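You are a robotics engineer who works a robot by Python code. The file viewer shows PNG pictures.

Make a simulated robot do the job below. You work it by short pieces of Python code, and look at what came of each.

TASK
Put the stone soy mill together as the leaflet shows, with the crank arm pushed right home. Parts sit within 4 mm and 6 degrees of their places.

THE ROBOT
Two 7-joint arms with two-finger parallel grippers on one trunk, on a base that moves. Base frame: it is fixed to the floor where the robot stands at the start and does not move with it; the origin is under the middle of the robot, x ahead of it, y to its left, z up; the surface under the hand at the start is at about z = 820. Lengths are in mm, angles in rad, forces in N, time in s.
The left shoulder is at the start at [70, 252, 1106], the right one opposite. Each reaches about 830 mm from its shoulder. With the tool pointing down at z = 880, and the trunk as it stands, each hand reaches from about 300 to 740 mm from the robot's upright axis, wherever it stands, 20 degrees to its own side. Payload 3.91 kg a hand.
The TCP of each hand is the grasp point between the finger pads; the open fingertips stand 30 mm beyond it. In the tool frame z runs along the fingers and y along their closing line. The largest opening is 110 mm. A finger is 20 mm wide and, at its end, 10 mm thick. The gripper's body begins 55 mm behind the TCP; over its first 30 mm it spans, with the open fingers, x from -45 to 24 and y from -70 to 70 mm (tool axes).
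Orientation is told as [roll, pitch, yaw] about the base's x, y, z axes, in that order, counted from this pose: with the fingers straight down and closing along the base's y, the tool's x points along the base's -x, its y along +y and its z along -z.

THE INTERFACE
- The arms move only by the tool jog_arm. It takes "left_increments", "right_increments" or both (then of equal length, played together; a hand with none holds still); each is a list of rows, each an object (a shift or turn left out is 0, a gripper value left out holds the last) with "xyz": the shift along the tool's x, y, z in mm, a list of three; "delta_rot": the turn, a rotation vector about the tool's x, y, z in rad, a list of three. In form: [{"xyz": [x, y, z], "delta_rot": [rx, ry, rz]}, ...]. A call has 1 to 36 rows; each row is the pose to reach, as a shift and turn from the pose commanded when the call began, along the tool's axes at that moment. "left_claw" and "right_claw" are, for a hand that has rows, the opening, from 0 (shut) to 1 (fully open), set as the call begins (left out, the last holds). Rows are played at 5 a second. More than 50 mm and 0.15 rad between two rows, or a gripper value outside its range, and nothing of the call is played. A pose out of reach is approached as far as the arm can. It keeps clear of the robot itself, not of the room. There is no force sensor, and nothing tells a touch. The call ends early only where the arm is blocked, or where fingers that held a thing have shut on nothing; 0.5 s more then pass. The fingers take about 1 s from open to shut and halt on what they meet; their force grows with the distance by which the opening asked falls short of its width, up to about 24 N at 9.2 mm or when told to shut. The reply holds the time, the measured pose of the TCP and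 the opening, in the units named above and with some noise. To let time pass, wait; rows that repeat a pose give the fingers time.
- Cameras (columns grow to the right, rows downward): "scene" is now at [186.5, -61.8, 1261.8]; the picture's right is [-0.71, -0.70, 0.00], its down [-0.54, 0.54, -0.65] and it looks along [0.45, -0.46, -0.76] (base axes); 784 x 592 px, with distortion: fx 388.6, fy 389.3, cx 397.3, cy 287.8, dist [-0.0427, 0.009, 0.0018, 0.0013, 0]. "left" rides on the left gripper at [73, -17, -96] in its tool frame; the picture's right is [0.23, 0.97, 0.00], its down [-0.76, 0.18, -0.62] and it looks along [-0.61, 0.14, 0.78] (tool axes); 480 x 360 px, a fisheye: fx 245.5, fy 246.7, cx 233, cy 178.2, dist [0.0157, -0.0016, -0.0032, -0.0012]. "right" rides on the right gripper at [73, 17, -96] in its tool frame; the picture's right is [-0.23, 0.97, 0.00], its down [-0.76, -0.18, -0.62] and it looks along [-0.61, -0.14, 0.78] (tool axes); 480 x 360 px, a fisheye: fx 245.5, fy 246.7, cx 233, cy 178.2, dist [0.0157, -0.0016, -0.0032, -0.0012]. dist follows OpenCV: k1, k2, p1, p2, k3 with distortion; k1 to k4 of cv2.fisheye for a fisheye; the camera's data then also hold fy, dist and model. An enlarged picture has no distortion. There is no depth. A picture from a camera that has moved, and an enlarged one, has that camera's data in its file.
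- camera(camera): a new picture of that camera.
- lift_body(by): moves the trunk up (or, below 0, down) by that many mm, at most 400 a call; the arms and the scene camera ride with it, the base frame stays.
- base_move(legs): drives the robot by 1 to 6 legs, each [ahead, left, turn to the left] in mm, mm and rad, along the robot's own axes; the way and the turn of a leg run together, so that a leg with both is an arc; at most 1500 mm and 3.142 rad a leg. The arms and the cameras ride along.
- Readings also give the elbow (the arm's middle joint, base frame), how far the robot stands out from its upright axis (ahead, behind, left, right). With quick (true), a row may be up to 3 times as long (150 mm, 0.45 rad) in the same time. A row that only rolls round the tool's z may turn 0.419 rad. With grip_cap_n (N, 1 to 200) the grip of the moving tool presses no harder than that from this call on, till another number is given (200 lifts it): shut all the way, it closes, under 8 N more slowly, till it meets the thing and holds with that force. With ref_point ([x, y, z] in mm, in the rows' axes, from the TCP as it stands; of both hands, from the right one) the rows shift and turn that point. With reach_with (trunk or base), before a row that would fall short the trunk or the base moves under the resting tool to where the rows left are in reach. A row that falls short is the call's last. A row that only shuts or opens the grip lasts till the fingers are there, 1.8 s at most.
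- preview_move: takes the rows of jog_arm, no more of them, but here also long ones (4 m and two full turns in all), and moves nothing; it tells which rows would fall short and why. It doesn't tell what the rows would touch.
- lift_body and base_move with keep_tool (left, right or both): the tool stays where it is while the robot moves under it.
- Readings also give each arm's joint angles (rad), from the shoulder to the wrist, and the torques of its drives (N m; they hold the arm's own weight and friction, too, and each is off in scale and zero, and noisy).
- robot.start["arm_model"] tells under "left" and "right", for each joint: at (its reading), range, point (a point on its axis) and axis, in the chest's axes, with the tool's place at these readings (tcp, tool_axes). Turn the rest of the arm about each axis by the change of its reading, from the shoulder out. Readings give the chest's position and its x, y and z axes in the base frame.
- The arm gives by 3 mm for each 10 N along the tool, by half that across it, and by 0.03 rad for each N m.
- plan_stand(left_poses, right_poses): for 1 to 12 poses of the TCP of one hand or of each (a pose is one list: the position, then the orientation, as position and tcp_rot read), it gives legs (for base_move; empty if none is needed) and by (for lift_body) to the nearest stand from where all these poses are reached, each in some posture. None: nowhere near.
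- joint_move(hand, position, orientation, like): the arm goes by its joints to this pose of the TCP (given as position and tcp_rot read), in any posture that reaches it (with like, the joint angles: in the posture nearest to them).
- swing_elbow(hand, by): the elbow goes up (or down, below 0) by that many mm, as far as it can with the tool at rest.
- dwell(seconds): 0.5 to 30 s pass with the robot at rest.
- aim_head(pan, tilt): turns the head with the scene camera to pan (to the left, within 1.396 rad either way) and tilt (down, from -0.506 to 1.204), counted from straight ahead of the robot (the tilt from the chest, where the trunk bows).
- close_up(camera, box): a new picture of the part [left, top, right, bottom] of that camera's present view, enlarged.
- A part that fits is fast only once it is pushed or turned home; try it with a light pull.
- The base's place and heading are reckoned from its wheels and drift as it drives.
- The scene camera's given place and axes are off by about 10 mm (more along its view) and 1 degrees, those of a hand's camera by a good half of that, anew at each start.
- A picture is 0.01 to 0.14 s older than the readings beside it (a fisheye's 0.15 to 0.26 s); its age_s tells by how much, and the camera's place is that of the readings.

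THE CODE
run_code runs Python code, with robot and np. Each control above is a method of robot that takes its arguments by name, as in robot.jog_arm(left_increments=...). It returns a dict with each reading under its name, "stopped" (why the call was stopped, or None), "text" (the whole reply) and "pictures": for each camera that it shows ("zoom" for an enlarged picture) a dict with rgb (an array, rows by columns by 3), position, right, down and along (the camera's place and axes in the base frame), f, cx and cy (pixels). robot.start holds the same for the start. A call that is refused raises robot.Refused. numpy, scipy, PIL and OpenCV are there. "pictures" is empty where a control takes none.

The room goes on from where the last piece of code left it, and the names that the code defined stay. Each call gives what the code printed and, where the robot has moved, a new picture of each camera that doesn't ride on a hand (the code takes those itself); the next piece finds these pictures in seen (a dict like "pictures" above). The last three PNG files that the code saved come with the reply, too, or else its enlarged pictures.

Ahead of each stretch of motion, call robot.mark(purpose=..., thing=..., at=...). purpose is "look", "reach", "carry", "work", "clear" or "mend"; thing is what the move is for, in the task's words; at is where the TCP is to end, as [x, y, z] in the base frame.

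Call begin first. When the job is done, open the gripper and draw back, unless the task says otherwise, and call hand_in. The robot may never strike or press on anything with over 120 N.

Request:
begin()

```text
The code runs in /workdir/runs/start0.
t: 0.0
left_position: [458.3, -1.5, 1139.7]
left_tcp_rot: [0.0, -0.001, 0.002]
left_opening: 109.9
left_joint angles: [2.328, 0.14, -1.196, 1.477, -1.346, 1.99, -1.707]
left_joint torques: [12.54, 0.93, 6.46, -1.22, 0.16, -0.14, 0.02]
left_elbow: [389.2, 270.1, 1198.2]
right_position: [277.7, -414.1, 1164.9]
right_tcp_rot: [0.0, -0.001, 0.001]
right_opening: 110.0
right_joint angles: [1.031, 2.349, -0.11, 2.133, 2.409, -1.606, 0.321]
right_joint torques: [0.81, 8.4, 4.28, -4.69, -0.17, 0.03, 0.09]
right_elbow: [-16.0, -489.9, 1321.8]
trunk travel left (down, up): [-371.0, 144.0]
robot x, y, heading: [-1.7, 2.6, 0.001]
stands out: [505.0, 301.0, 341.0, 569.0]
chest position: [52.7, -0.9, 1116.0]
chest axes: [[0.8721, 0.0, -0.4894], [0.0, 1.0, 0.0], [0.4894, 0.0, 0.8721]]
head pan, tilt: [-0.791, 0.869]
at 0 s; pictures: scene
```

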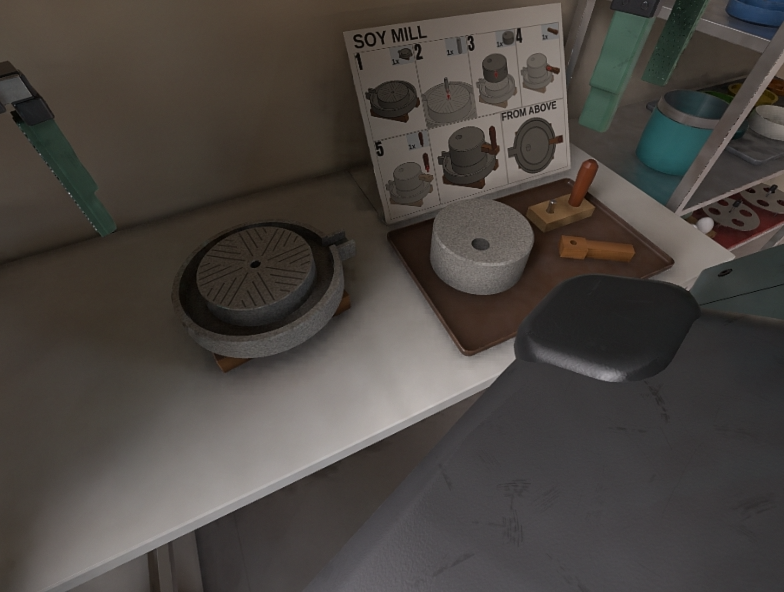

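```python
from PIL import Image
import json
print(robot.start.keys())
print(robot.start['text'] if 'text' in robot.start else '')
print(json.dumps(robot.start['arm_model'])[:3000])
def sv(p,name):
    Image.fromarray(p['rgb']).save(name)
r=robot.close_up(camera='scene',box=[335,0,585,230]); z=r['pictures']['zoom']; print({k:v for k,v in z.items() if k!='rgb'}, z['rgb'].shape); sv(z,'leaf.png')
r=robot.close_up(camera='scene',box=[410,140,680,330]); z2=r['pictures']['zoom']; sv(z2,'parts.png')
r=robot.close_up(camera='scene',box=[160,200,380,380]); z3=r['pictures']['zoom']; sv(z3,'base.png')
```

```text
dict_keys(['stopped', 'text', 't', 'left_position', 'left_tcp_rot', 'left_opening', 'left_joint angles', 'left_joint torques', 'left_elbow', 'right_position', 'right_tcp_rot', 'right_opening', 'right_joint angles', 'right_joint torques', 'right_elbow', 'trunk travel left (down, up)', 'robot x, y, heading', 'stands out', 'chest position', 'chest axes', 'head pan, tilt', 'pictures', 'arm_model'])
t: 0.0
left_position: [458.3, -1.5, 1139.7]
left_tcp_rot: [0.0, -0.001, 0.002]
left_opening: 109.9
left_joint angles: [2.328, 0.14, -1.196, 1.477, -1.346, 1.99, -1.707]
left_joint torques: [12.54, 0.93, 6.46, -1.22, 0.16, -0.14, 0.02]
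left_elbow: [389.2, 270.1, 1198.2]
right_position: [277.7, -414.1, 1164.9]
right_tcp_rot: [0.0, -0.001, 0.001]
right_opening: 110.0
right_joint angles: [1.031, 2.349, -0.11, 2.133, 2.409, -1.606, 0.321]
right_joint torques: [0.81, 8.4, 4.28, -4.69, -0.17, 0.03, 0.09]
right_elbow: [-16.0, -489.9, 1321.8]
trunk travel left (down, up): [-371.0, 144.0]
robot x, y, heading: [-1.7, 2.6, 0.001]
stands out: [505.0, 301.0, 341.0, 569.0]
chest position: [52.7, -0.9, 1116.0]
chest axes: [[0.8721, 0.0, -0.4894], [0.0, 1.0, 0.0], [0.4894, 0.0, 0.8721]]
head pan, tilt: [-0.791, 0.869]
{"left": {"at": [2.32809, 0.13893, -1.19625, 1.47725, -1.34547, 1.99002, -1.70763], "range": [[-1.15192, 2.96706], [-0.40143, 2.56563], [-2.56563, 2.56563], [0.03491, 2.51327], [-2.86234, 2.86234], [-2.00713, 2.00713], [-3.00197, 3.00197]], "point": [[20.0, 182.0, 0.0], [20.0, 252.0, 0.0], [91.9, 265.8, 67.9], [254.8, 270.4, 237.0], [267.9, 188.2, 297.3], [249.2, -0.8, 384.3], [276.1, -0.8, 336.3]], "axis": [[0.0, -1.0, 0.0], [-0.6869, 0.0, 0.7267], [-0.7197, -0.1385, -0.6803], [0.6761, -0.3623, -0.6415], [0.0897, 0.9047, -0.4164], [0.8639, 0.1374, 0.4846], [-0.4893, 0.0001, 0.8721]], "slides": [false, false, false, false, false, false, false], "tcp": [342.1, -0.8, 218.6], "tool_axes": [[-0.8721, -0.001, -0.4893], [-0.0008, 1.0, -0.0006], [0.4893, -0.0001, -0.8721]]}, "right": {"at": [1.03097, 2.34886, -0.10961, 2.13332, 2.40821, -1.6057, 0.32062], "range": [[-1.15192, 2.96706], [-0.40143, 2.56563], [-2.56563, 2.56563], [0.03491, 2.51327], [-2.86234, 2.86234], [-2.00713, 2.00713], [-3.00197, 3.00197]], "point": [[20.0, -182.0, 0.0], [20.0, -252.0, 0.0], [-40.1, -323.1, 36.0], [-163.0, -491.4, 144.5], [-89.5, -479.7, 215.3], [79.7, -413.9, 318.7], [106.7, -413.9, 270.7]], "axis": [[0.0, -1.0, 0.0], [-0.514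, 0.0, -0.8578], [-0.6021, -0.7123, 0.3608], [-0.5511, 0.6977, 0.4578], [0.8098, 0.3149, 0.495], [0.2747, -0.9491, 0.1543], [0.4897, 0.0, -0.8719]], "slides": [false, false, false, false, false, false, false], "tcp": [172.8, -413.9, 153.0], "tool_axes": [[-0.8719, 0.0, -0.4897], [0.0, 1.0, 0.0], [0.4897, 0.0, -0.8719]]}}
{'position': array([ 186.5,  -61.8, 1261.8]), 'right': array([-0.7108, -0.7034,  0.    ]), 'down': array([-0.5373,  0.543 , -0.6454]), 'along': array([ 0.4539, -0.4587, -0.7639]), 'f': 960.7, 'cx': 232.5, 'cy': 734.1, 'age_s': 0.015} (591, 784, 3)
at 0 s; pictures: leaf.png, parts.png, base.png
```

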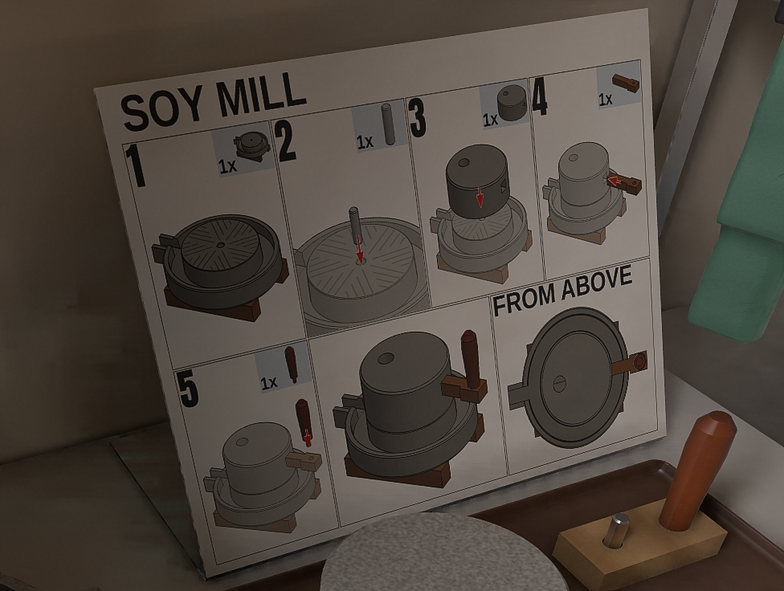

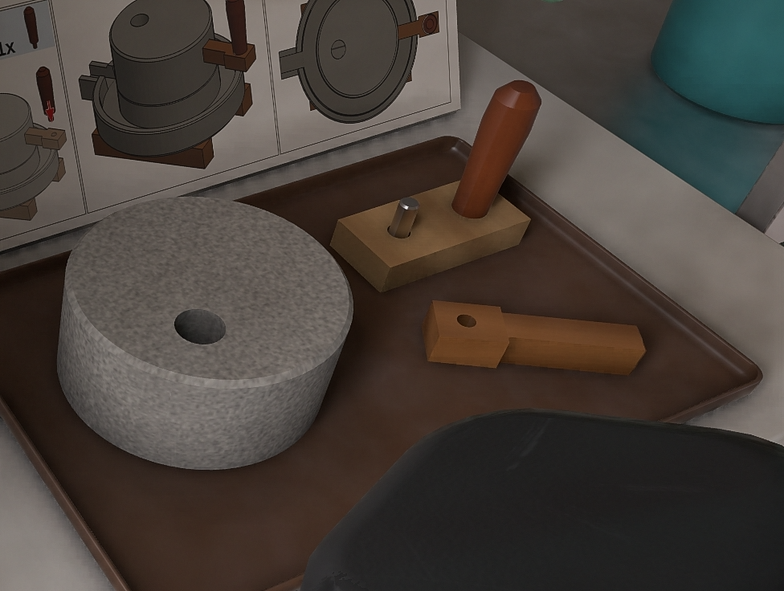

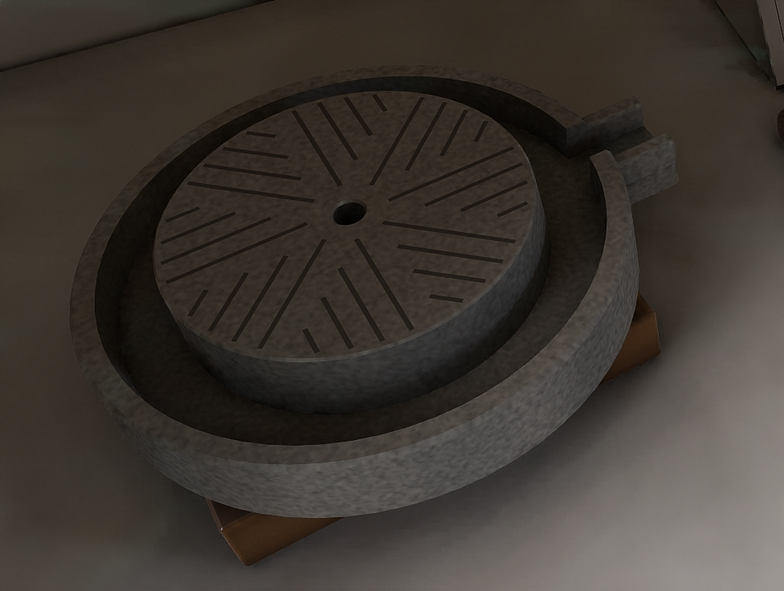

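```python
import cv2
def zoom(cam,box,name=None,gain=1.0):
    z=robot.close_up(camera=cam,box=box)['pictures']['zoom']
    if name:
        Image.fromarray(np.clip(255*(z['rgb']/255.)**(1/gain),0,255).astype('uint8')).save(name)
    return z
a=zoom('scene',[410,25,570,135],'l1.png',1.5)
b=zoom('scene',[430,95,575,200],'l2.png',1.5)
c=zoom('scene',[355,120,465,225],'l3.png',1.5)
```

```text
at 0 s; pictures: l1.png, l2.png, l3.png
```

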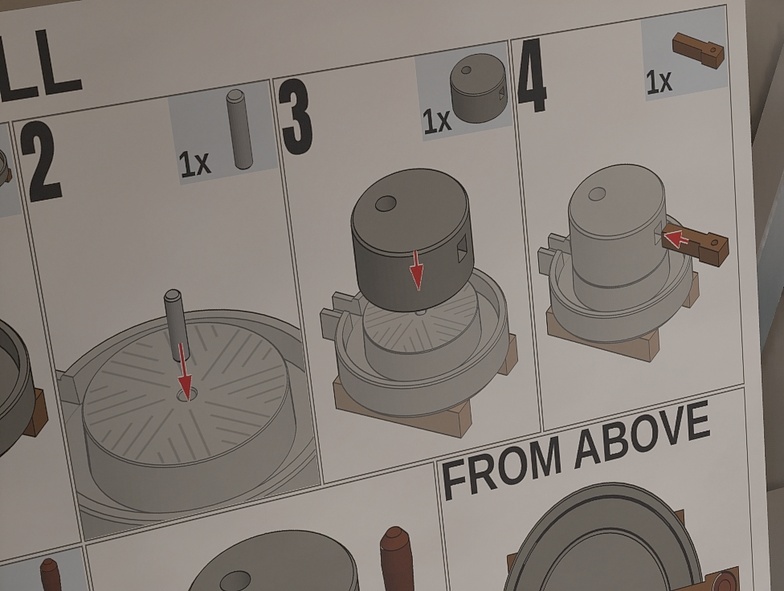

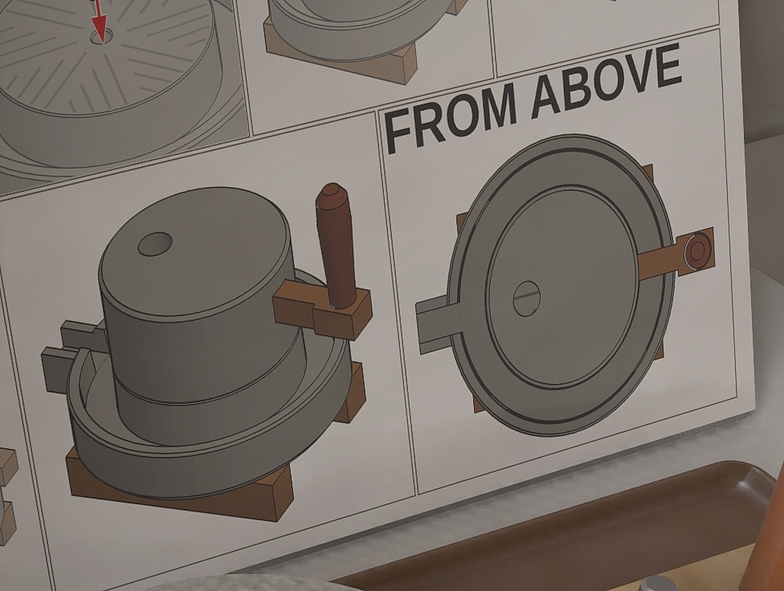

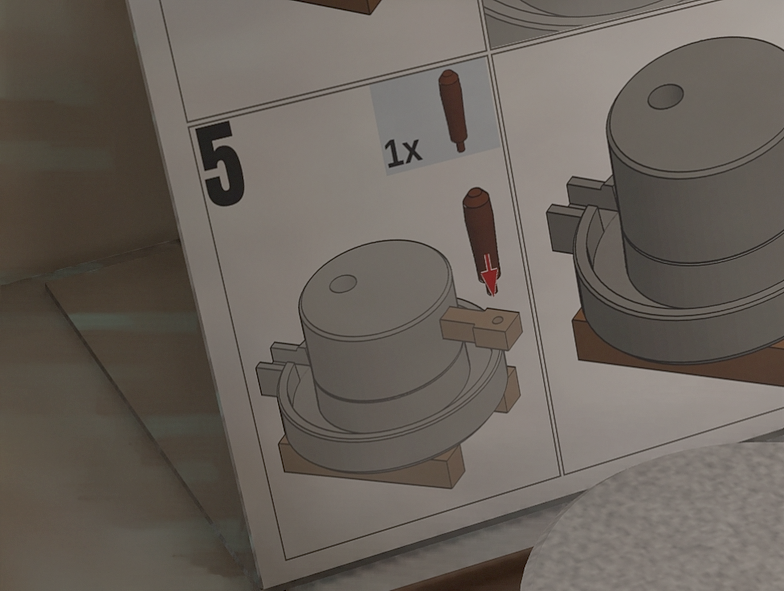

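```python
def cam(c,name=None,gain=1.0,s=2):
    z=robot.camera(camera=c)['pictures'][c]
    if name:
        im=np.clip(255*(z['rgb']/255.)**(1/gain),0,255).astype('uint8')
        Image.fromarray(cv2.resize(im,None,fx=s,fy=s,interpolation=cv2.INTER_CUBIC)).save(name)
    return z
L0=cam('left','L0.png',1.3); R0=cam('right','R0.png',1.3); S0=cam('scene')
for p in (L0,R0,S0): print({k:v for k,v in p.items() if k!='rgb'})
```

```text
{'position': array([ 385.3,  -18.2, 1234.8]), 'right': array([-2.270e-01,  9.739e-01, -3.000e-04]), 'down': array([0.763 , 0.178 , 0.6214]), 'along': array([ 0.6053,  0.1408, -0.7834]), 'f': 245.5, 'cx': 233.0, 'cy': 178.2, 'fy': 246.7, 'dist': array([ 0.0157, -0.0016, -0.0032, -0.0012]), 'model': 'fisheye', 'age_s': 0.254}
{'position': array([ 205.6, -395.5, 1261.1]), 'right': array([2.261e-01, 9.741e-01, 2.000e-04]), 'down': array([ 0.7617, -0.1769,  0.6233]), 'along': array([ 0.6072, -0.1408, -0.7819]), 'f': 245.5, 'cx': 233.0, 'cy': 178.2, 'fy': 246.7, 'dist': array([ 0.0157, -0.0016, -0.0032, -0.0012]), 'model': 'fisheye', 'age_s': 0.213}
{'position': array([ 186.5,  -61.8, 1261.8]), 'right': array([-0.7108, -0.7034,  0.    ]), 'down': array([-0.5373,  0.543 , -0.6454]), 'along': array([ 0.4539, -0.4587, -0.7639]), 'f': 388.6, 'cx': 397.3, 'cy': 287.8, 'fy': 389.3, 'dist': array([-0.0427,  0.009 ,  0.0018,  0.0013,  0.    ]), 'model': 'radial', 'age_s': 0.015}
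at 0 s; pictures: L0.png, R0.png
```

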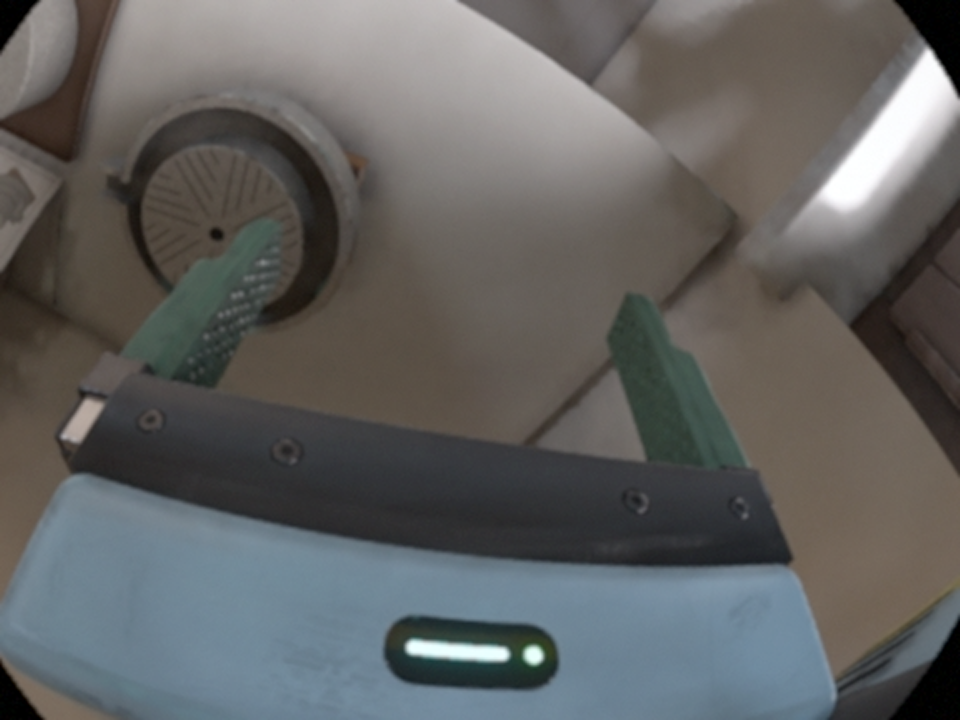

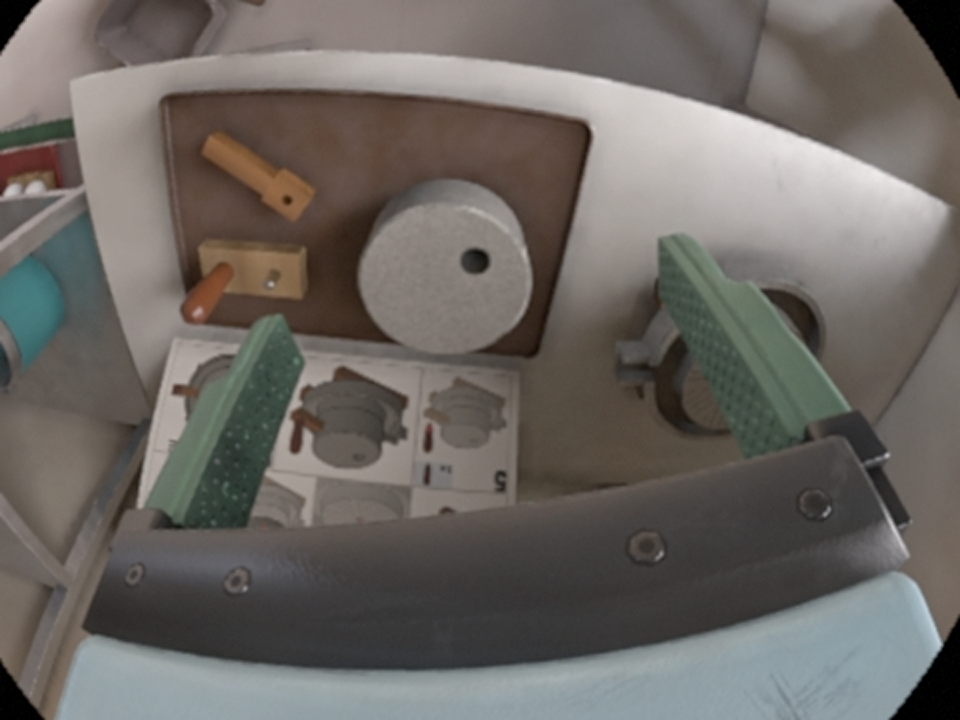

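```python
from scipy.spatial.transform import Rotation as Rot
from scipy.optimize import least_squares
np.set_printoptions(precision=3,suppress=True,linewidth=150)
def Kof(p): return np.array([[p['f'],0,p['cx']],[0,p.get('fy',p['f']),p['cy']],[0,0,1.]])
def Rof(p): 
    M=np.array([p['right'],p['down'],p['along']],float).T
    u,s,vt=np.linalg.svd(M); return u@vt
def rays(p,uv):
    uv=np.array(uv,float).reshape(-1,1,2); K=Kof(p); m=p.get('model')
    if m=='fisheye': n=cv2.fisheye.undistortPoints(uv,K,np.array(p['dist'],float))
    elif m: n=cv2.undistortPoints(uv,K,np.array(p['dist'],float))
    else: n=(uv-[p['cx'],p['cy']])/p['f']
    n=n.reshape(-1,2); d=np.c_[n,np.ones(len(n))]; d/=np.linalg.norm(d,axis=1)[:,None]
    return d@Rof(p).T
def proj(p,P):
    P=np.array(P,float).reshape(-1,3); c=(P-p['position'])@Rof(p); K=Kof(p); m=p.get('model')
    if m=='fisheye': return cv2.fisheye.projectPoints(c.reshape(-1,1,3),np.zeros(3),np.zeros(3),K,np.array(p['dist'],float))[0].reshape(-1,2)
    if m: return cv2.projectPoints(c,np.zeros(3),np.zeros(3),K,np.array(p['dist'],float))[0].reshape(-1,2)
    return c[:,:2]/c[:,2:]*p['f']+[p['cx'],p['cy']]
def hit(p,uv,z):
    d=rays(p,uv); o=np.array(p['position']); t=(z-o[2])/d[:,2]; r=o+d*t[:,None]
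    return r[0] if len(r)==1 else r
def tri(*obs):
    A=np.zeros((3,3)); b=np.zeros(3); L=[]
    for p,uv in obs:
        d=rays(p,uv)[0]; o=np.array(p['position']); M=np.eye(3)-np.outer(d,d); A+=M; b+=M@o; L.append((M,o))
    X=np.linalg.solve(A,b); return X,[round(float(np.linalg.norm(M@(X-o))),1) for M,o in L]
print('base hole',tri((z3,(349,212)),(L0,(108.2,116.7))))
print('feed hole',tri((z2,(199,326)),(R0,(237.2,130))))
print('pin top',tri((z2,(408,203)),(R0,(135,142))))
print('handle top',tri((z2,(521,86)),(R0,(98,156))))
print('arm hole',tri((z2,(466,320)),(R0,(143.5,99.7))))
print('tray corner',tri((S0,(467,354)),(R0,(295,61.5))))
print('tray corner2',tri((S0,(674,263)),(R0,(81.5,48))))
zr=zoom('right',[80,40,280,190],'zr.png',1.3)
zl=zoom('left',[30,30,200,170],'zl.png',1.3)
```

```text
base hole (array([ 572.984, -183.26 ,  889.355]), [1.5, 1.5])
feed hole (array([ 392.147, -432.58 ,  882.06 ]), [5.6, 5.6])
pin top (array([ 383.876, -640.697,  849.485]), [5.1, 5.1])
handle top (array([ 360.868, -686.351,  917.892]), [4.0, 4.0])
arm hole (array([ 313.091, -597.677,  826.203]), [4.1, 4.1])
tray corner (array([ 308.37 , -308.224,  825.586]), [4.5, 4.5])
tray corner2 (array([ 171.595, -693.85 ,  807.589]), [1.4, 1.4])
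at 0 s; pictures: zr.png, zl.png
```

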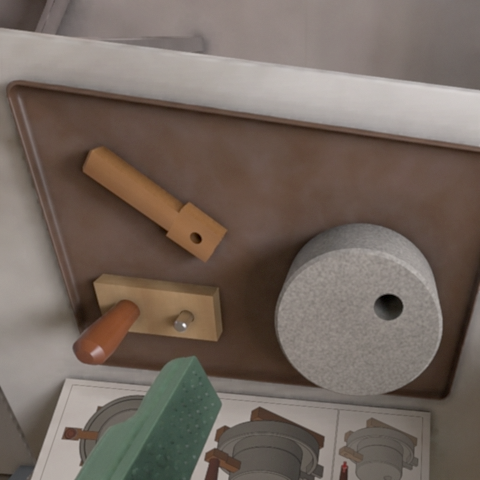

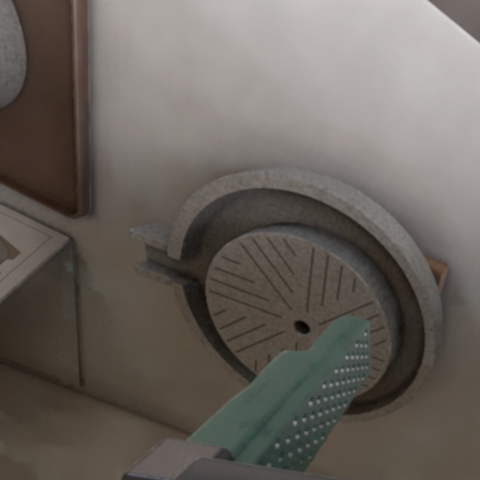

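```python
def circ(P):
    P=np.array(P)[:,:2]; A=np.c_[2*P,np.ones(len(P))]; s=np.linalg.lstsq(A,(P**2).sum(1),rcond=None)[0]
    r=np.sqrt(s[2]+s[0]**2+s[1]**2); return s[:2],r,np.std(np.linalg.norm(P-s[:2],axis=1))
st=[(66,262),(90,222),(130,201),(180,196),(240,207),(300,235),(340,272),(352,305),(335,345),(290,374),(230,381),(170,370),(110,338),(75,298)]
sr=[(276,318),(290,275),(320,253),(355,247),(395,256),(428,285),(441,325),(430,362),(400,387),(360,394),(320,384),(290,357)]
for z in (870,880,890,900):
    print(z,circ(hit(z2,st,z)),circ(hit(zr,sr,z)), hit(z2,(199,326),z),hit(zr,(388,306),z), np.linalg.norm(hit(z2,(174,324),z)-hit(z2,(225,329),z)))
bt=[(153,262),(165,205),(215,145),(290,104),(380,89),(460,103),(520,145),(540,200),(520,262),(460,320),(380,352),(290,362),(210,342),(165,302)]
for z in (880,890,900): print(z,circ(hit(z3,bt,z)),hit(z3,(349,212),z))
for uv in [(27,591),(300,468),(490,382),(735,252),(570,148),(0,263),(350,170),(467,354),(674,263),(388,232),(565,179),(387,223),(570,168)]:
    print(uv,hit(S0,uv,820))
zs=zoom('scene',[420,190,545,300],'zs.png',1.3)
zp=zoom('scene',[520,150,640,270],'zp.png',1.3)
```

```text
870 (array([ 410.72 , -472.692]), np.float64(73.99673351335765), np.float64(2.5740357514774543)) (array([ 422.505, -465.572]), np.float64(79.53774807791167), np.float64(1.2742396001531924)) [ 392.18  -441.928  870.   ] [ 405.21 -433.37  870.  ] 26.029122390686194
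880 (array([ 404.997, -462.204]), np.float64(72.10809815058406), np.float64(2.5083380549109466)) (array([ 416.959, -463.78 ]), np.float64(77.50405469826487), np.float64(1.241658684782348)) [ 386.931 -432.226  880.   ] [ 400.106 -432.402  880.   ] 25.36477521379271
890 (array([ 399.275, -451.717]), np.float64(70.21946278781496), np.float64(2.4426403583444047)) (array([ 411.413, -461.989]), np.float64(75.47036131862053), np.float64(1.2090777694115278)) [ 381.681 -422.524  890.   ] [ 395.002 -431.434  890.   ] 24.700428036899257
900 (array([ 393.552, -441.23 ]), np.float64(68.33082742504497), np.float64(2.376942661777862)) (array([ 405.867, -460.197]), np.float64(73.43666793897548), np.float64(1.1764968540406902)) [ 376.431 -412.822  900.   ] [ 389.898 -430.465  900.   ] 24.036080860005786
880 (array([ 580.856, -184.741]), np.float64(79.0775779423637), np.float64(1.2580567029993053)) [ 581.455 -184.827  880.   ]
890 (array([ 570.527, -181.521]), np.float64(77.0063998925406), np.float64(1.225106029793676)) [ 571.111 -181.605  890.   ]
900 (array([ 560.198, -178.301]), np.float64(74.93522184271718), np.float64(1.1921553565880756)) [ 560.766 -178.383  900.   ]
(27, 591) [436.273 173.667 820.   ]
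(300, 468) [345.324 -72.924 820.   ]
(490, 382) [ 260.212 -299.516  820.   ]
(735, 252) [ 105.751 -778.018  820.   ]
(570, 148) [ 462.278 -875.252  820.   ]
(0, 263) [953.174  94.318 820.   ]
(350, 170) [ 735.3   -480.673  820.   ]
(467, 354) [ 305.256 -310.884  820.   ]
(674, 263) [ 170.69  -676.834  820.   ]
(388, 232) [ 547.282 -403.934  820.   ]
(565, 179) [ 411.604 -760.304  820.   ]
(387, 223) [ 565.172 -419.014  820.   ]
(570, 168) [ 423.785 -803.346  820.   ]
at 0 s; pictures: zs.png, zp.png
```

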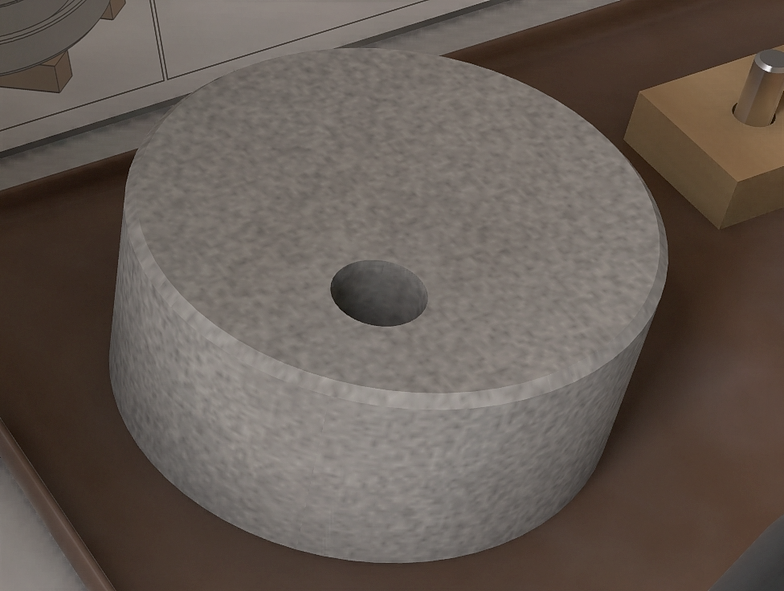

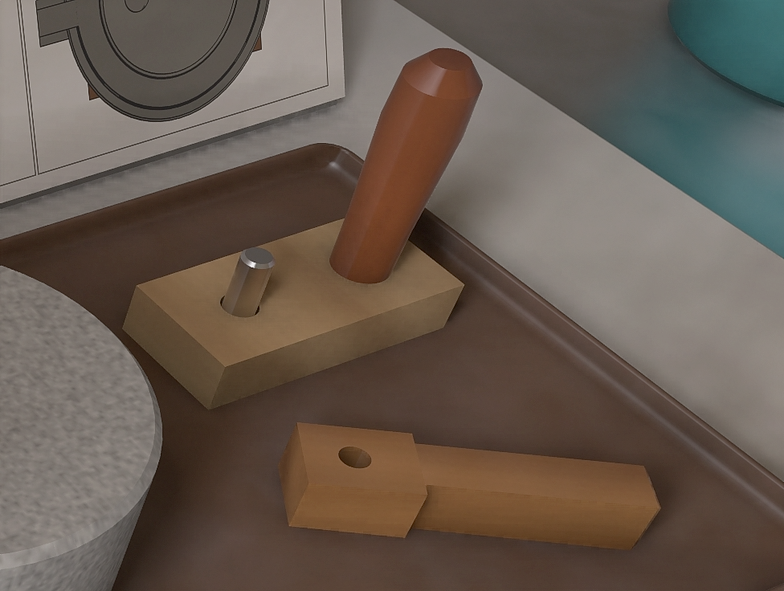

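```python
AM=robot.start['arm_model']
CH_p=np.array(robot.start['chest position']); CH_R=np.array(robot.start['chest axes']).T
R0m=np.diag([-1.,1,-1])
def rpy2R(r): return Rot.from_euler('xyz',r).as_matrix()@R0m
def R2rpy(R): return Rot.from_matrix(R@R0m.T).as_euler('xyz')
def fk(h,q,full=False):
    m=AM[h]; R=np.eye(3); t=np.zeros(3); pts=[];axs=[]
    for i in range(7):
        a=np.array(m['axis'][i]); a=a/np.linalg.norm(a); p=np.array(m['point'][i])
        pts.append(R@p+t); axs.append(R@a)
        Ri=Rot.from_rotvec(a*(q[i]-m['at'][i])).as_matrix()
        t=R@(p-Ri@p)+t; R=R@Ri
    P=R@np.array(m['tcp'])+t; T=R@np.array(m['tool_axes']).T
    return (P,T,np.array(pts),np.array(axs)) if full else (P,T)
for h in ('left','right'):
    P,T=fk(h,robot.start[h+'_joint angles']); print(CH_R@P+CH_p,R2rpy(CH_R@T))
# spout
for uv in [(637,98),(668,137),(566,127),(610,150)]: print(hit(z3,uv,878))
for uv in [(131,229),(135,267),(169,255),(185,284)]: print(hit(zl,uv,878))
print(hit(zl,(302,327),890))
# leaflet corners
print('leaf bl',tri((S0,(387,223)),(R0,(260,186))), tri((S0,(387,223)),(zl,(72,238))))
print('leaf br',tri((S0,(570,168)),(R0,(87,169))))
bl=hit(S0,(387,223),822); br=hit(S0,(570,168),822); e=(br-bl)/np.linalg.norm(br-bl)
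for uv,b0 in (((344,33),bl),((561,3),br)):
    d=rays(S0,uv)[0]; o=S0['position']; s=((b0-o)@e)/(d@e); print('top',o+s*d,o+s*d-b0)
zf=zoom('scene',[60,380,480,592],'zf.png',2.0)
zb0=zoom('scene',[165,205,370,380]); zsp0=zoom('scene',[290,210,390,285],'zsp.png',1.8)
zr1=zoom('right',[85,60,175,170]); zr2=zoom('right',[170,80,275,185]); zl1=zoom('left',[45,40,190,170])
```

```text
[ 458.424   -1.284 1139.335] [-0.001 -0.     0.003]
[ 278.192 -414.791 1164.882] [ 0.001  0.    -0.001]
[ 552.554 -317.975  878.   ]
[ 522.652 -310.757  878.   ]
[ 560.215 -282.817  878.   ]
[ 534.54  -287.199  878.   ]
[ 526.329 -310.544  878.   ]
[ 557.202 -317.712  878.   ]
[ 540.599 -287.504  878.   ]
[ 562.872 -281.46   878.   ]
[ 573.941 -183.696  890.   ]
leaf bl (array([ 569.171, -417.322,  827.152]), [7.7, 7.7]) (array([ 577.535, -430.167,  804.416]), [1.2, 1.2])
leaf br (array([ 442.152, -845.394,  797.355]), [5.5, 5.5])
top [ 698.442 -467.055 1075.755] [134.984 -49.658 253.755]
top [ 557.077 -849.419 1075.851] [134.366 -49.43  253.851]
at 0 s; pictures: zf.png, zsp.png
```

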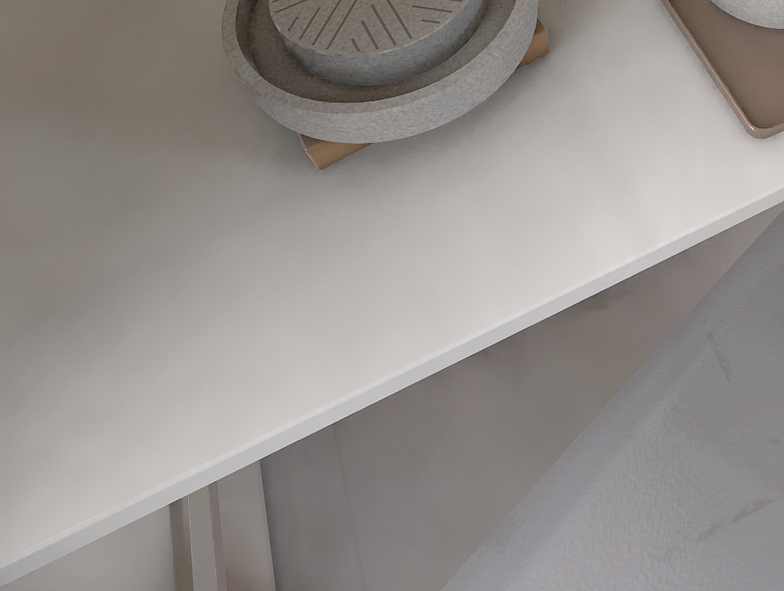

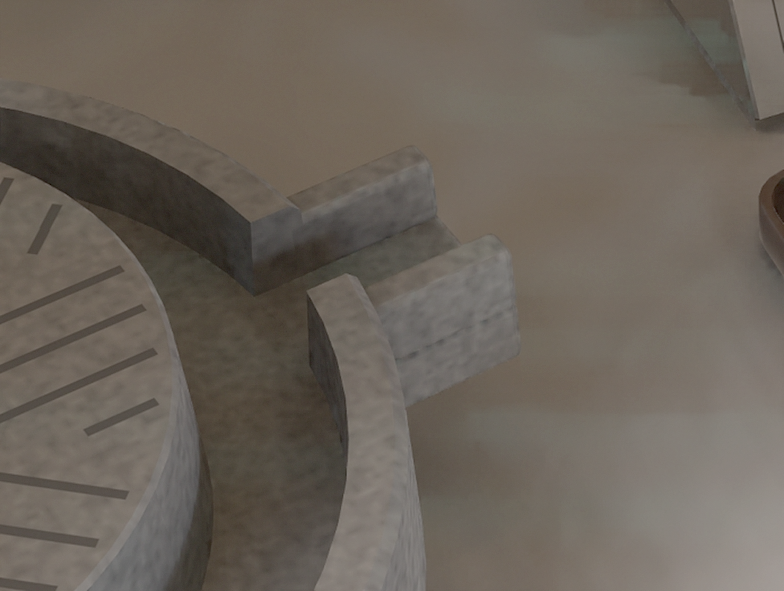

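```python
def Rz(a): return Rot.from_rotvec([0,0,a]).as_matrix()
def U(a): return np.array([np.cos(a),np.sin(a),0.])
D=np.pi/180; EZ=np.array([0,0,1.])
def chest(st):
    x,y,hd,dz=st
    return np.array([x,y,0])+Rz(hd)@np.array([53.,0,1116+dz]), Rz(hd)@CH_R
def ik(h,P,R,st,q0,n=60):
    cp,cR=chest(st); Pc=cR.T@(P-cp); Rc=cR.T@R
    rg=np.array(AM[h]['range']); q=np.clip(np.array(q0,float),rg[:,0]+.03,rg[:,1]-.03); mid=rg.mean(1); hw=(rg[:,1]-rg[:,0])/2
    for it in range(n):
        p,T,pts,ax=fk(h,q,True)
        e=np.r_[(Pc-p)/300,Rot.from_matrix(Rc@T.T).as_rotvec()]
        J=np.r_[np.cross(ax,p-pts).T/300,ax.T]
        Ji=J.T@np.linalg.inv(J@J.T+1e-3*np.eye(6))
        u=(q-mid)/hw
        dq=Ji@e+((np.eye(7)-Ji@J)@(-0.3*u**7) if it<n-8 else 0)
        s=np.abs(dq).max(); dq*=min(1,.3/max(s,1e-9))
        q=np.clip(q+dq,rg[:,0]+.03,rg[:,1]-.03)
    p,T,pts,ax=fk(h,q,True)
    err=np.linalg.norm(Pc-p)+200*np.linalg.norm(Rot.from_matrix(Rc@T.T).as_rotvec())
    return q,err,np.minimum(q-rg[:,0],rg[:,1]-q).min(),cp+cR@pts[3]
def down(camdir):  # fingers down, tool +x (camera side) toward camdir
    x=U(camdir); z=-EZ; return np.c_[x,np.cross(z,x),z]
def vpose(C,a,th,rt=52.):  # C: stone axis at contact height; a: direction from axis to hand; camera inward/up
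    u=U(a); z=-u*np.sin(th)-EZ*np.cos(th); x=-u*np.cos(th)+EZ*np.sin(th)
    R=np.c_[x,np.cross(z,x),z]
    return np.array(C)+u*rt-R@np.array([10,0,30.]),R
HN=-20*D; nn=U(HN); tt=U(HN+np.pi/2)
Sx=np.array([410,-462,855.]); Mx=np.array([573,-183,925.])
def seq(st,th=45*D,a0=55,a1=130):
    out=[]
    q=robot.start['right_joint angles']
    for nm,P,R in [('pin',np.array([380,-635,880.]),down(HN-90*D)),('pinM',Mx,down(HN-110*D)),
                   ('S',*vpose(Sx,HN+(a0+180)*D,th)),('Sup',*vpose(Sx+[0,0,110],HN+(a0+180)*D,th)),('M',*vpose(Mx,HN+(a1+180)*D,th)),('M2',*vpose(Mx,HN+(60+180)*D,th)),
                   ('crank',np.array([310,-595,855.]),down(HN-130*D)),('crankM',Mx+U(76*D)*170+[0,0,30],down(-104*D)),('handle',np.array([360,-685,910.]),down(-104*D))]:
        q,e,m,el=ik('right',P,R,st,q); print('R',nm,q,round(e,1),round(m,2),el.round())
    q=robot.start['left_joint angles']
    for nm,P,R in [('S',*vpose(Sx,HN+a0*D,th)),('Sup',*vpose(Sx+[0,0,110],HN+a0*D,th)),('M',*vpose(Mx,HN+a1*D,th)),('M2',*vpose(Mx,HN+60*D,th))]:
        q,e,m,el=ik('left',P,R,st,q); print('L',nm,q,round(e,1),round(m,2),el.round())
for n0,t0,hd in [(0,0,-30),(60,-40,-25),(80,-60,-20)]:
    p=nn*n0+tt*t0; print(n0,t0,hd,p); seq((p[0],p[1],hd*D,0))
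```

```text
0 0 -30 [0. 0. 0.]
R pin [-0.891  2.512  1.074  1.026  1.902 -1.31  -1.427] 0.0 0.05 [  93. -546. 1140.]
R pinM [-0.971  2.536  1.457  1.359  1.683 -1.466  0.013] 480.9 0.03 [ 103. -541. 1129.]
R S [-0.813  2.083  0.925  1.743  2.36  -0.529  2.107] 0.0 0.34 [ -46. -586. 1134.]
R Sup [-0.579  2.038  0.971  1.794  2.3   -0.735  2.319] 0.0 0.53 [ -69. -581. 1171.]
R M [-1.084  2.536  1.496  0.747  2.39  -1.6    1.442] 476.1 0.03 [ 104. -542. 1097.]
R M2 [-0.568  2.536  0.786  1.768  2.308 -0.112  2.833] 240.0 0.03 [  76. -533. 1222.]
R crank [-1.122  1.984  2.536  2.483  2.832  1.977  2.972] 1069.6 0.03 [ -83. -587. 1122.]
R crankM [-1.122  2.536  2.18   1.741  2.832  1.977  1.236] 1055.5 0.03 [ 100. -544. 1105.]
R handle [-1.122  1.801  1.904  2.483  2.832  1.695  2.474] 818.7 0.03 [-134. -581. 1110.]
L S [ 1.854 -0.224 -1.281  0.365 -1.174  1.404 -1.537] 25.4 0.18 [ 406.  -61. 1042.]
L Sup [ 2.045 -0.209 -1.343  0.398 -1.022  1.491 -1.417] 18.3 0.19 [ 415.  -61. 1101.]
L M [ 1.879  1.053 -1.44   2.162 -2.049  0.879  0.535] 0.0 0.35 [ 486.  327. 1072.]
L M2 [ 2.009  0.586 -1.53   0.95  -0.834  1.535 -1.586] 0.0 0.47 [ 520.  174. 1086.]
60 -40 -25 [ 42.701 -58.109   0.   ]
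R pin [-0.638  2.252  0.824  1.561  1.858 -1.176 -1.143] 0.0 0.31 [  92. -629. 1180.]
R pinM [-0.959  2.536  1.46   1.522  1.677 -1.459  0.199] 416.2 0.03 [ 193. -588. 1132.]
R S [-0.395  1.93   0.432  2.101  2.152 -0.32   2.332] 0.0 0.41 [ -23. -645. 1164.]
R Sup [ 0.057  1.932  0.297  2.155  2.246 -0.547  2.45 ] 0.0 0.36 [ -57. -630. 1207.]
R M [-1.075  2.536  1.485  0.996  2.396 -1.46   1.563] 350.5 0.03 [ 194. -589. 1099.]
R M2 [-0.389  2.536  0.628  2.051  2.832  0.181  2.431] 232.5 0.03 [ 141. -575. 1263.]
R crank [-1.122  1.842  2.291  2.483  2.832  1.977  2.972] 957.4 0.03 [ -32. -649. 1119.]
R crankM [-1.122  2.536  2.157  1.811  2.832  1.977  1.27 ] 1037.5 0.03 [ 190. -591. 1105.]
R handle [-1.122  2.142  2.536  2.483  2.832  1.977  1.904] 964.3 0.03 [  63. -644. 1119.]
L S [ 1.837 -0.102 -1.429  0.768 -1.091  1.29  -1.371] 0.0 0.3 [ 476.  -52. 1031.]
L Sup [ 2.044 -0.066 -1.456  0.855 -0.942  1.344 -1.242] 0.0 0.34 [ 490.  -46. 1097.]
L M [ 1.884  1.114 -1.465  2.314 -2.061  0.87   0.548] 0.0 0.2 [ 488.  327. 1075.]
L M2 [ 1.992  0.685 -1.515  1.232 -0.852  1.476 -1.511] 0.0 0.53 [ 542.  194. 1083.]
80 -60 -20 [ 54.654 -83.743   0.   ]
R pin [-0.461  2.109  0.649  1.768  1.805 -1.142 -1.025] 0.0 0.46 [  97. -662. 1191.]
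R pinM [-0.954  2.536  1.458  1.57   1.676 -1.459  0.274] 368.5 0.03 [ 250. -599. 1133.]
R S [-0.316  1.598  0.45   2.257  1.658 -0.518  2.705] 0.0 0.26 [ -46. -669. 1101.]
R Sup [-0.165  1.508  0.73   2.316  1.803 -0.887  2.811] 0.0 0.19 [ -64. -664. 1091.]
R M [-1.069  2.536  1.478  1.096  2.395 -1.395  1.619] 271.0 0.03 [ 251. -599. 1100.]
R M2 [-0.32   2.536  0.572  2.167  2.832  0.298  2.449] 208.0 0.03 [ 187. -588. 1278.]
R crank [-1.122  1.785  2.16   2.483  2.832  1.977  2.972] 896.5 0.03 [  16. -678. 1117.]
R crankM [-1.122  2.536  2.166  1.826  2.832  1.977  1.364] 1016.0 0.03 [ 248. -602. 1105.]
R handle [-1.122  2.41   2.536  2.483  2.832  1.977  1.519] 925.0 0.03 [ 208. -631. 1115.]
L S [ 1.836 -0.141 -1.459  0.822 -1.083  1.284 -1.363] 0.0 0.26 [ 478.  -51. 1030.]
L Sup [ 2.049 -0.11  -1.474  0.904 -0.924  1.336 -1.241] 0.0 0.29 [ 492.  -45. 1098.]
L M [ 1.897  1.067 -1.479  2.31  -2.025  0.857  0.492] 0.0 0.2 [ 475.  326. 1074.]
L M2 [ 2.006  0.615 -1.539  1.22  -0.84   1.491 -1.537] 0.0 0.52 [ 535.  188. 1085.]
at 0 s; pictures: none, as the robot has not moved
```

```python
rng=np.random.default_rng(0)
def ikall(h,P,R,st,N=25):
    rg=np.array(AM[h]['range']); out=[]
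    for i in range(N):
        q,e,m,el=ik(h,P,R,st,rng.uniform(rg[:,0],rg[:,1]),80)
        if e<1: out.append((m,q,el))
    return sorted(out,key=lambda x:-x[0])
p=nn*70+tt*-50; st=(p[0],p[1],-22*D,0)
for nm,P,R in [('pin',np.array([380,-635,880.]),down(HN-90*D)),('pinM',Mx,down(HN-110*D)),('M',*vpose(Mx,HN+(130+180)*D,45*D)),('S',*vpose(Sx,HN+(55+180)*D,45*D))]:
    print(nm)
    for m,q,el in ikall('right',P,R,st)[:8]: print('  ',round(m,2),q,el.round())
```

```text
pin
   0.52 [ 2.04   1.114 -1.622  1.677 -1.599  1.484  2.101] [  74. -661. 1097.]
   0.48 [ 1.96   1.114 -1.515  1.677  1.511 -1.523 -1.042] [  73. -660. 1087.]
   0.48 [ 1.952  1.114 -1.505  1.677  1.508 -1.526 -1.042] [  73. -660. 1086.]
   0.48 [ 1.952  1.113 -1.505  1.677 -1.633  1.526  2.099] [  73. -660. 1086.]
   0.4 [-0.548  2.163  0.737  1.677  1.827 -1.159 -1.079] [  94. -647. 1186.]
   0.37 [-0.494  2.2    0.645  1.677 -1.265  1.109  2.047] [ 100. -642. 1199.]
   0.36 [-0.491  2.203  0.639  1.677 -1.261  1.106  2.046] [ 100. -642. 1200.]
   0.36 [-0.484  2.209  0.627  1.677 -1.254  1.099  2.043] [ 101. -641. 1201.]
pinM
   0.3 [ 2.153 -0.106 -1.651  1.13   1.672 -1.522 -0.026] [ 347. -393. 1127.]
   0.3 [ 2.154 -0.106 -1.652  1.13   1.673 -1.521 -0.026] [ 347. -393. 1127.]
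   0.3 [ 2.154 -0.106 -1.652  1.13   1.673 -1.521 -0.026] [ 347. -393. 1127.]
M
   0.38 [ 2.046 -0.016 -1.632  0.587 -0.763  1.617 -1.707] [ 341. -422. 1092.]
   0.38 [ 2.031 -0.016 -1.581  0.587 -0.812  1.628 -1.696] [ 341. -422. 1089.]
   0.38 [ 2.031 -0.016 -1.581  0.587 -0.813  1.628 -1.696] [ 341. -422. 1089.]
   0.37 [ 2.021 -0.016 -1.547  0.587 -0.846  1.636 -1.689] [ 340. -422. 1087.]
   0.3 [ 1.946 -0.027 -1.287  0.588  2.04  -1.703  1.499] [ 340. -419. 1069.]
   0.3 [ 1.941 -0.029 -1.268  0.588  2.022 -1.708  1.502] [ 340. -419. 1068.]
   0.3 [ 1.941 -0.029 -1.267  0.588  2.021 -1.708  1.502] [ 340. -419. 1068.]
   0.3 [ 1.938 -0.029 -1.26   0.588  2.013 -1.711  1.503] [ 340. -419. 1068.]
S
   0.33 [ 0.471  1.055 -0.008  2.187 -1.683  1.11  -0.485] [ -67. -608.  941.]
   0.33 [-0.121  2.048  0.032  2.187 -0.38   0.149 -1.364] [  16. -648. 1212.]
   0.33 [-0.121  2.048  0.032  2.187 -0.383  0.15  -1.361] [  16. -648. 1212.]
   0.33 [-0.35   1.743  0.442  2.187 -1.311  0.421 -0.558] [ -37. -659. 1131.]
   0.33 [-0.209  1.827  0.249  2.187 -1.194  0.33  -0.639] [ -24. -659. 1156.]
   0.33 [ 0.935  1.451 -0.71   2.187 -1.492  0.669 -0.476] [ -61. -652. 1062.]
   0.33 [ 1.305  1.481 -1.108  2.187 -1.463  0.618 -0.484] [ -58. -655. 1076.]
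   0.33 [ 1.583  1.489 -1.4    2.187 -1.447  0.591 -0.489] [ -55. -656. 1084.]
at 0 s; pictures: none, as the robot has not moved
```

```python
def tilted(camdir,th):  # hand leans toward its camera side by th
    return down(camdir)@Rot.from_rotvec([0,-th,0]).as_matrix()
print(tilted(0,15*D))
def seq2(st,th=45*D,a0=55,a1=135,a2=78,verbose=False):
    res=[]
    q=[1.96,1.11,-1.5,1.68,1.5,-1.5,2.0]
    def path(off):
        L=[('S',*vpose(Sx,HN+(a0+off)*D,th))]
        for s in np.linspace(0,1,5):
            C=Sx*(1-s)+Mx*s; C[2]=970; L.append(('c%.2f'%s,*vpose(C,HN+(a0+(a1-a0)*s+off)*D,th)))
        L+= [('M',*vpose(Mx,HN+(a1+off)*D,th)),('M1',*vpose(Mx,HN+(105+off)*D,th)),('M2',*vpose(Mx,HN+(a2+off)*D,th)),('M1',*vpose(Mx,HN+(105+off)*D,th))]
        return L
    for nm,P,R in [('pin',np.array([380,-635,880.]),tilted(70*D,15*D)),('pinM',Mx,tilted(110*D,15*D))]+path(180)+[('crank',np.array([310,-595,855.]),down(50*D)),('crankM',Mx+U(76*D)*170+[0,0,30],down(76*D)),('handle',np.array([360,-685,910.]),down(76*D)),('handleM',Mx+U(76*D)*130+[0,0,130],down(100*D))]:
        q,e,m,el=ik('right',P,R,st,q); res.append(('R'+nm,round(e),round(m,2)))
        if verbose: print('R',nm,q,round(e,1),round(m,2),el.round())
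    q=robot.start['left_joint angles']
    for nm,P,R in path(0):
        q,e,m,el=ik('left',P,R,st,q); res.append(('L'+nm,round(e),round(m,2)))
        if verbose: print('L',nm,q,round(e,1),round(m,2),el.round())
    return res
for n0,t0,hd,dz in [(70,-50,-22,0),(90,-30,-20,0),(90,0,-25,0),(90,-30,-20,60),(90,-30,-20,-60)]:
    p=nn*n0+tt*t0; print(n0,t0,hd,dz,p); print([(a,b,float(c)) for a,b,c in seq2((p[0],p[1],hd*D,dz),verbose=(n0==90 and t0==-30 and dz==0)) if b>0 or c<.25])
```

```text
[[ 0.966  0.    -0.259]
 [ 0.    -1.     0.   ]
 [-0.259  0.    -0.966]]
70 -50 -22 0 [ 48.677 -70.926   0.   ]
[('RpinM', 0, 0.21), ('Rc0.00', 0, 0.24), ('Rc1.00', 3, 0.12), ('RM', 4, 0.07), ('RM1', 387, 0.03), ('RM2', 575, 0.03), ('RM1', 366, 0.03), ('Rcrank', 615, 0.03), ('RcrankM', 727, 0.03), ('Rhandle', 871, 0.03), ('RhandleM', 609, 0.03), ('Lc1.00', 0, 0.16), ('LM', 0, 0.16)]
90 -30 -20 0 [ 74.312 -58.973   0.   ]
R pin [ 2.045  1.184 -1.653  1.834  1.32  -1.622  2.229] 0.0 0.38 [  97. -651. 1098.]
R pinM [ 2.247 -0.061 -1.772  1.368  1.578 -1.57   2.285] 0.0 0.34 [ 379. -385. 1155.]
R S [ 1.583  1.639 -1.453  2.23   1.821 -0.542  2.497] 0.0 0.28 [ -52. -637. 1106.]
R c0.00 [ 1.517  1.721 -1.011  2.287  1.998 -0.802  2.611] 0.0 0.23 [ -71. -628. 1133.]
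R c0.25 [ 1.66   1.357 -1.06   2.107  2.01  -1.052  2.462] 0.0 0.41 [  33. -652. 1080.]
R c0.50 [ 1.778  0.988 -1.137  1.841  2.05  -1.262  2.258] 0.0 0.67 [ 153. -635. 1057.]
R c0.75 [ 1.868  0.596 -1.195  1.456  2.086 -1.484  1.991] 0.0 0.52 [ 268. -572. 1055.]
R c1.00 [ 2.009  0.121 -1.328  0.807  2.148 -1.739  1.569] 0.0 0.27 [ 364. -445. 1089.]
R M [ 1.937  0.119 -1.335  0.8    2.101 -1.699  1.517] 0.0 0.31 [ 362. -443. 1065.]
R M1 [ 1.805  0.497 -1.254  1.513  1.928 -1.231  2.208] 0.0 0.78 [ 288. -547. 1031.]
R M2 [ 1.299  0.382 -0.669  1.953  1.196 -1.474  2.866] 0.0 0.14 [ 244. -502.  900.]
R M1 [ 1.703  0.459 -1.096  1.513  1.814 -1.332  2.241] 0.0 0.67 [ 288. -536. 1004.]
R crank [ 1.616  1.435 -1.262  2.064  1.444 -1.465  2.546] 0.0 0.45 [   8. -650. 1081.]
R crankM [ 2.183 -0.371 -1.591  0.621  1.68  -1.598  2.632] 141.2 0.03 [ 385. -282. 1136.]
R handle [ 2.043  1.316 -1.542  1.662  1.56  -1.563  1.812] 0.0 0.44 [  53. -654. 1103.]
R handleM [ 2.401 -0.371 -1.58   0.677  1.867 -1.701  2.187] 57.6 0.03 [ 372. -277. 1200.]
L S [ 1.842 -0.228 -1.475  0.742 -1.072  1.268 -1.364] 0.0 0.17 [ 481.  -50. 1033.]
L c0.00 [ 2.066 -0.195 -1.485  0.832 -0.911  1.324 -1.232] 0.0 0.21 [ 496.  -44. 1104.]
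L c0.25 [ 2.015  0.246 -1.443  1.509 -1.177  1.032 -0.685] 0.0 0.65 [ 554.   90. 1088.]
L c0.50 [ 1.978  0.548 -1.409  1.913 -1.505  0.924 -0.161] 0.0 0.6 [ 558.  191. 1080.]
L c0.75 [ 1.939  0.777 -1.367  2.195 -1.828  0.96   0.331] 0.0 0.32 [ 540.  266. 1075.]
L c1.00 [ 1.897  0.936 -1.319  2.386 -2.073  1.103  0.736] 0.0 0.13 [ 518.  315. 1073.]
L M [ 1.733  0.934 -1.309  2.381 -2.219  1.075  0.719] 0.0 0.13 [ 510.  317. 1038.]
L M1 [ 1.773  0.971 -1.297  2.041 -1.477  0.911 -0.343] 0.0 0.47 [ 507.  327. 1049.]
L M2 [ 1.832  0.776 -1.306  1.613 -1.077  1.235 -1.06 ] 0.0 0.77 [ 536.  267. 1050.]
L M1 [ 1.8    0.975 -1.329  2.041 -1.467  0.894 -0.345] 0.0 0.47 [ 508.  327. 1054.]
[('Rc0.00', 0, 0.23), ('RM2', 0, 0.14), ('RcrankM', 141, 0.03), ('RhandleM', 58, 0.03), ('LS', 0, 0.17), ('Lc0.00', 0, 0.21), ('Lc1.00', 0, 0.13), ('LM', 0, 0.13)]
90 0 -25 0 [ 84.572 -30.782   0.   ]
[('Rc1.00', 0, 0.19), ('RM', 0, 0.23), ('RM2', 0, 0.14), ('RcrankM', 148, 0.03), ('RhandleM', 72, 0.03), ('LS', 0, 0.23), ('Lc1.00', 0, 0.07), ('LM', 0, 0.08)]
90 -30 -20 60 [ 74.312 -58.973   0.   ]
[('Rc0.00', 0, 0.24), ('RcrankM', 142, 0.03), ('RhandleM', 30, 0.03), ('LS', 0, 0.1), ('Lc0.00', 0, 0.2), ('Lc1.00', 0, 0.14), ('LM', 0, 0.18)]
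90 -30 -20 -60 [ 74.312 -58.973   0.   ]
[('RS', 0, 0.24), ('Rc1.00', 0, 0.2), ('RM2', 0, 0.07), ('RcrankM', 156, 0.03), ('RhandleM', 109, 0.03), ('LS', 0, 0.2), ('Lc0.00', 0, 0.19), ('Lc1.00', 0, 0.16), ('LM', 0, 0.13)]
at 0 s; pictures: none, as the robot has not moved
```

```python
robot.mark(purpose='look',thing='stone soy mill and its parts',at=robot.start['right_position'])
r=robot.aim_head(pan=-0.45,tilt=1.0); print(r['text'])
S1=cam('scene','S1.png',1.8,s=1.5)
```

```text
t: 1.2
left_position: [458.3, -1.5, 1139.7]
left_tcp_rot: [0.0, -0.001, 0.002]
left_opening: 109.9
left_joint angles: [2.328, 0.14, -1.196, 1.477, -1.346, 1.99, -1.707]
left_joint torques: [12.14, 0.91, 6.48, -1.44, 0.14, -0.08, 0.01]
left_elbow: [389.2, 270.1, 1198.2]
right_position: [277.7, -414.1, 1164.9]
right_tcp_rot: [0.0, -0.001, 0.001]
right_opening: 110.0
right_joint angles: [1.031, 2.349, -0.11, 2.133, 2.409, -1.606, 0.321]
right_joint torques: [0.93, 8.33, 4.6, -4.5, -0.18, 0.03, 0.09]
right_elbow: [-16.0, -489.9, 1321.8]
trunk travel left (down, up): [-371.0, 144.0]
robot x, y, heading: [-1.7, 2.6, 0.001]
stands out: [505.0, 301.0, 341.0, 569.0]
chest position: [52.7, -0.9, 1116.0]
chest axes: [[0.8721, 0.0, -0.4894], [0.0, 1.0, 0.0], [0.4894, 0.0, 0.8721]]
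head pan, tilt: [-0.45, 1.0]
at 1 s; pictures: scene, S1.png
```

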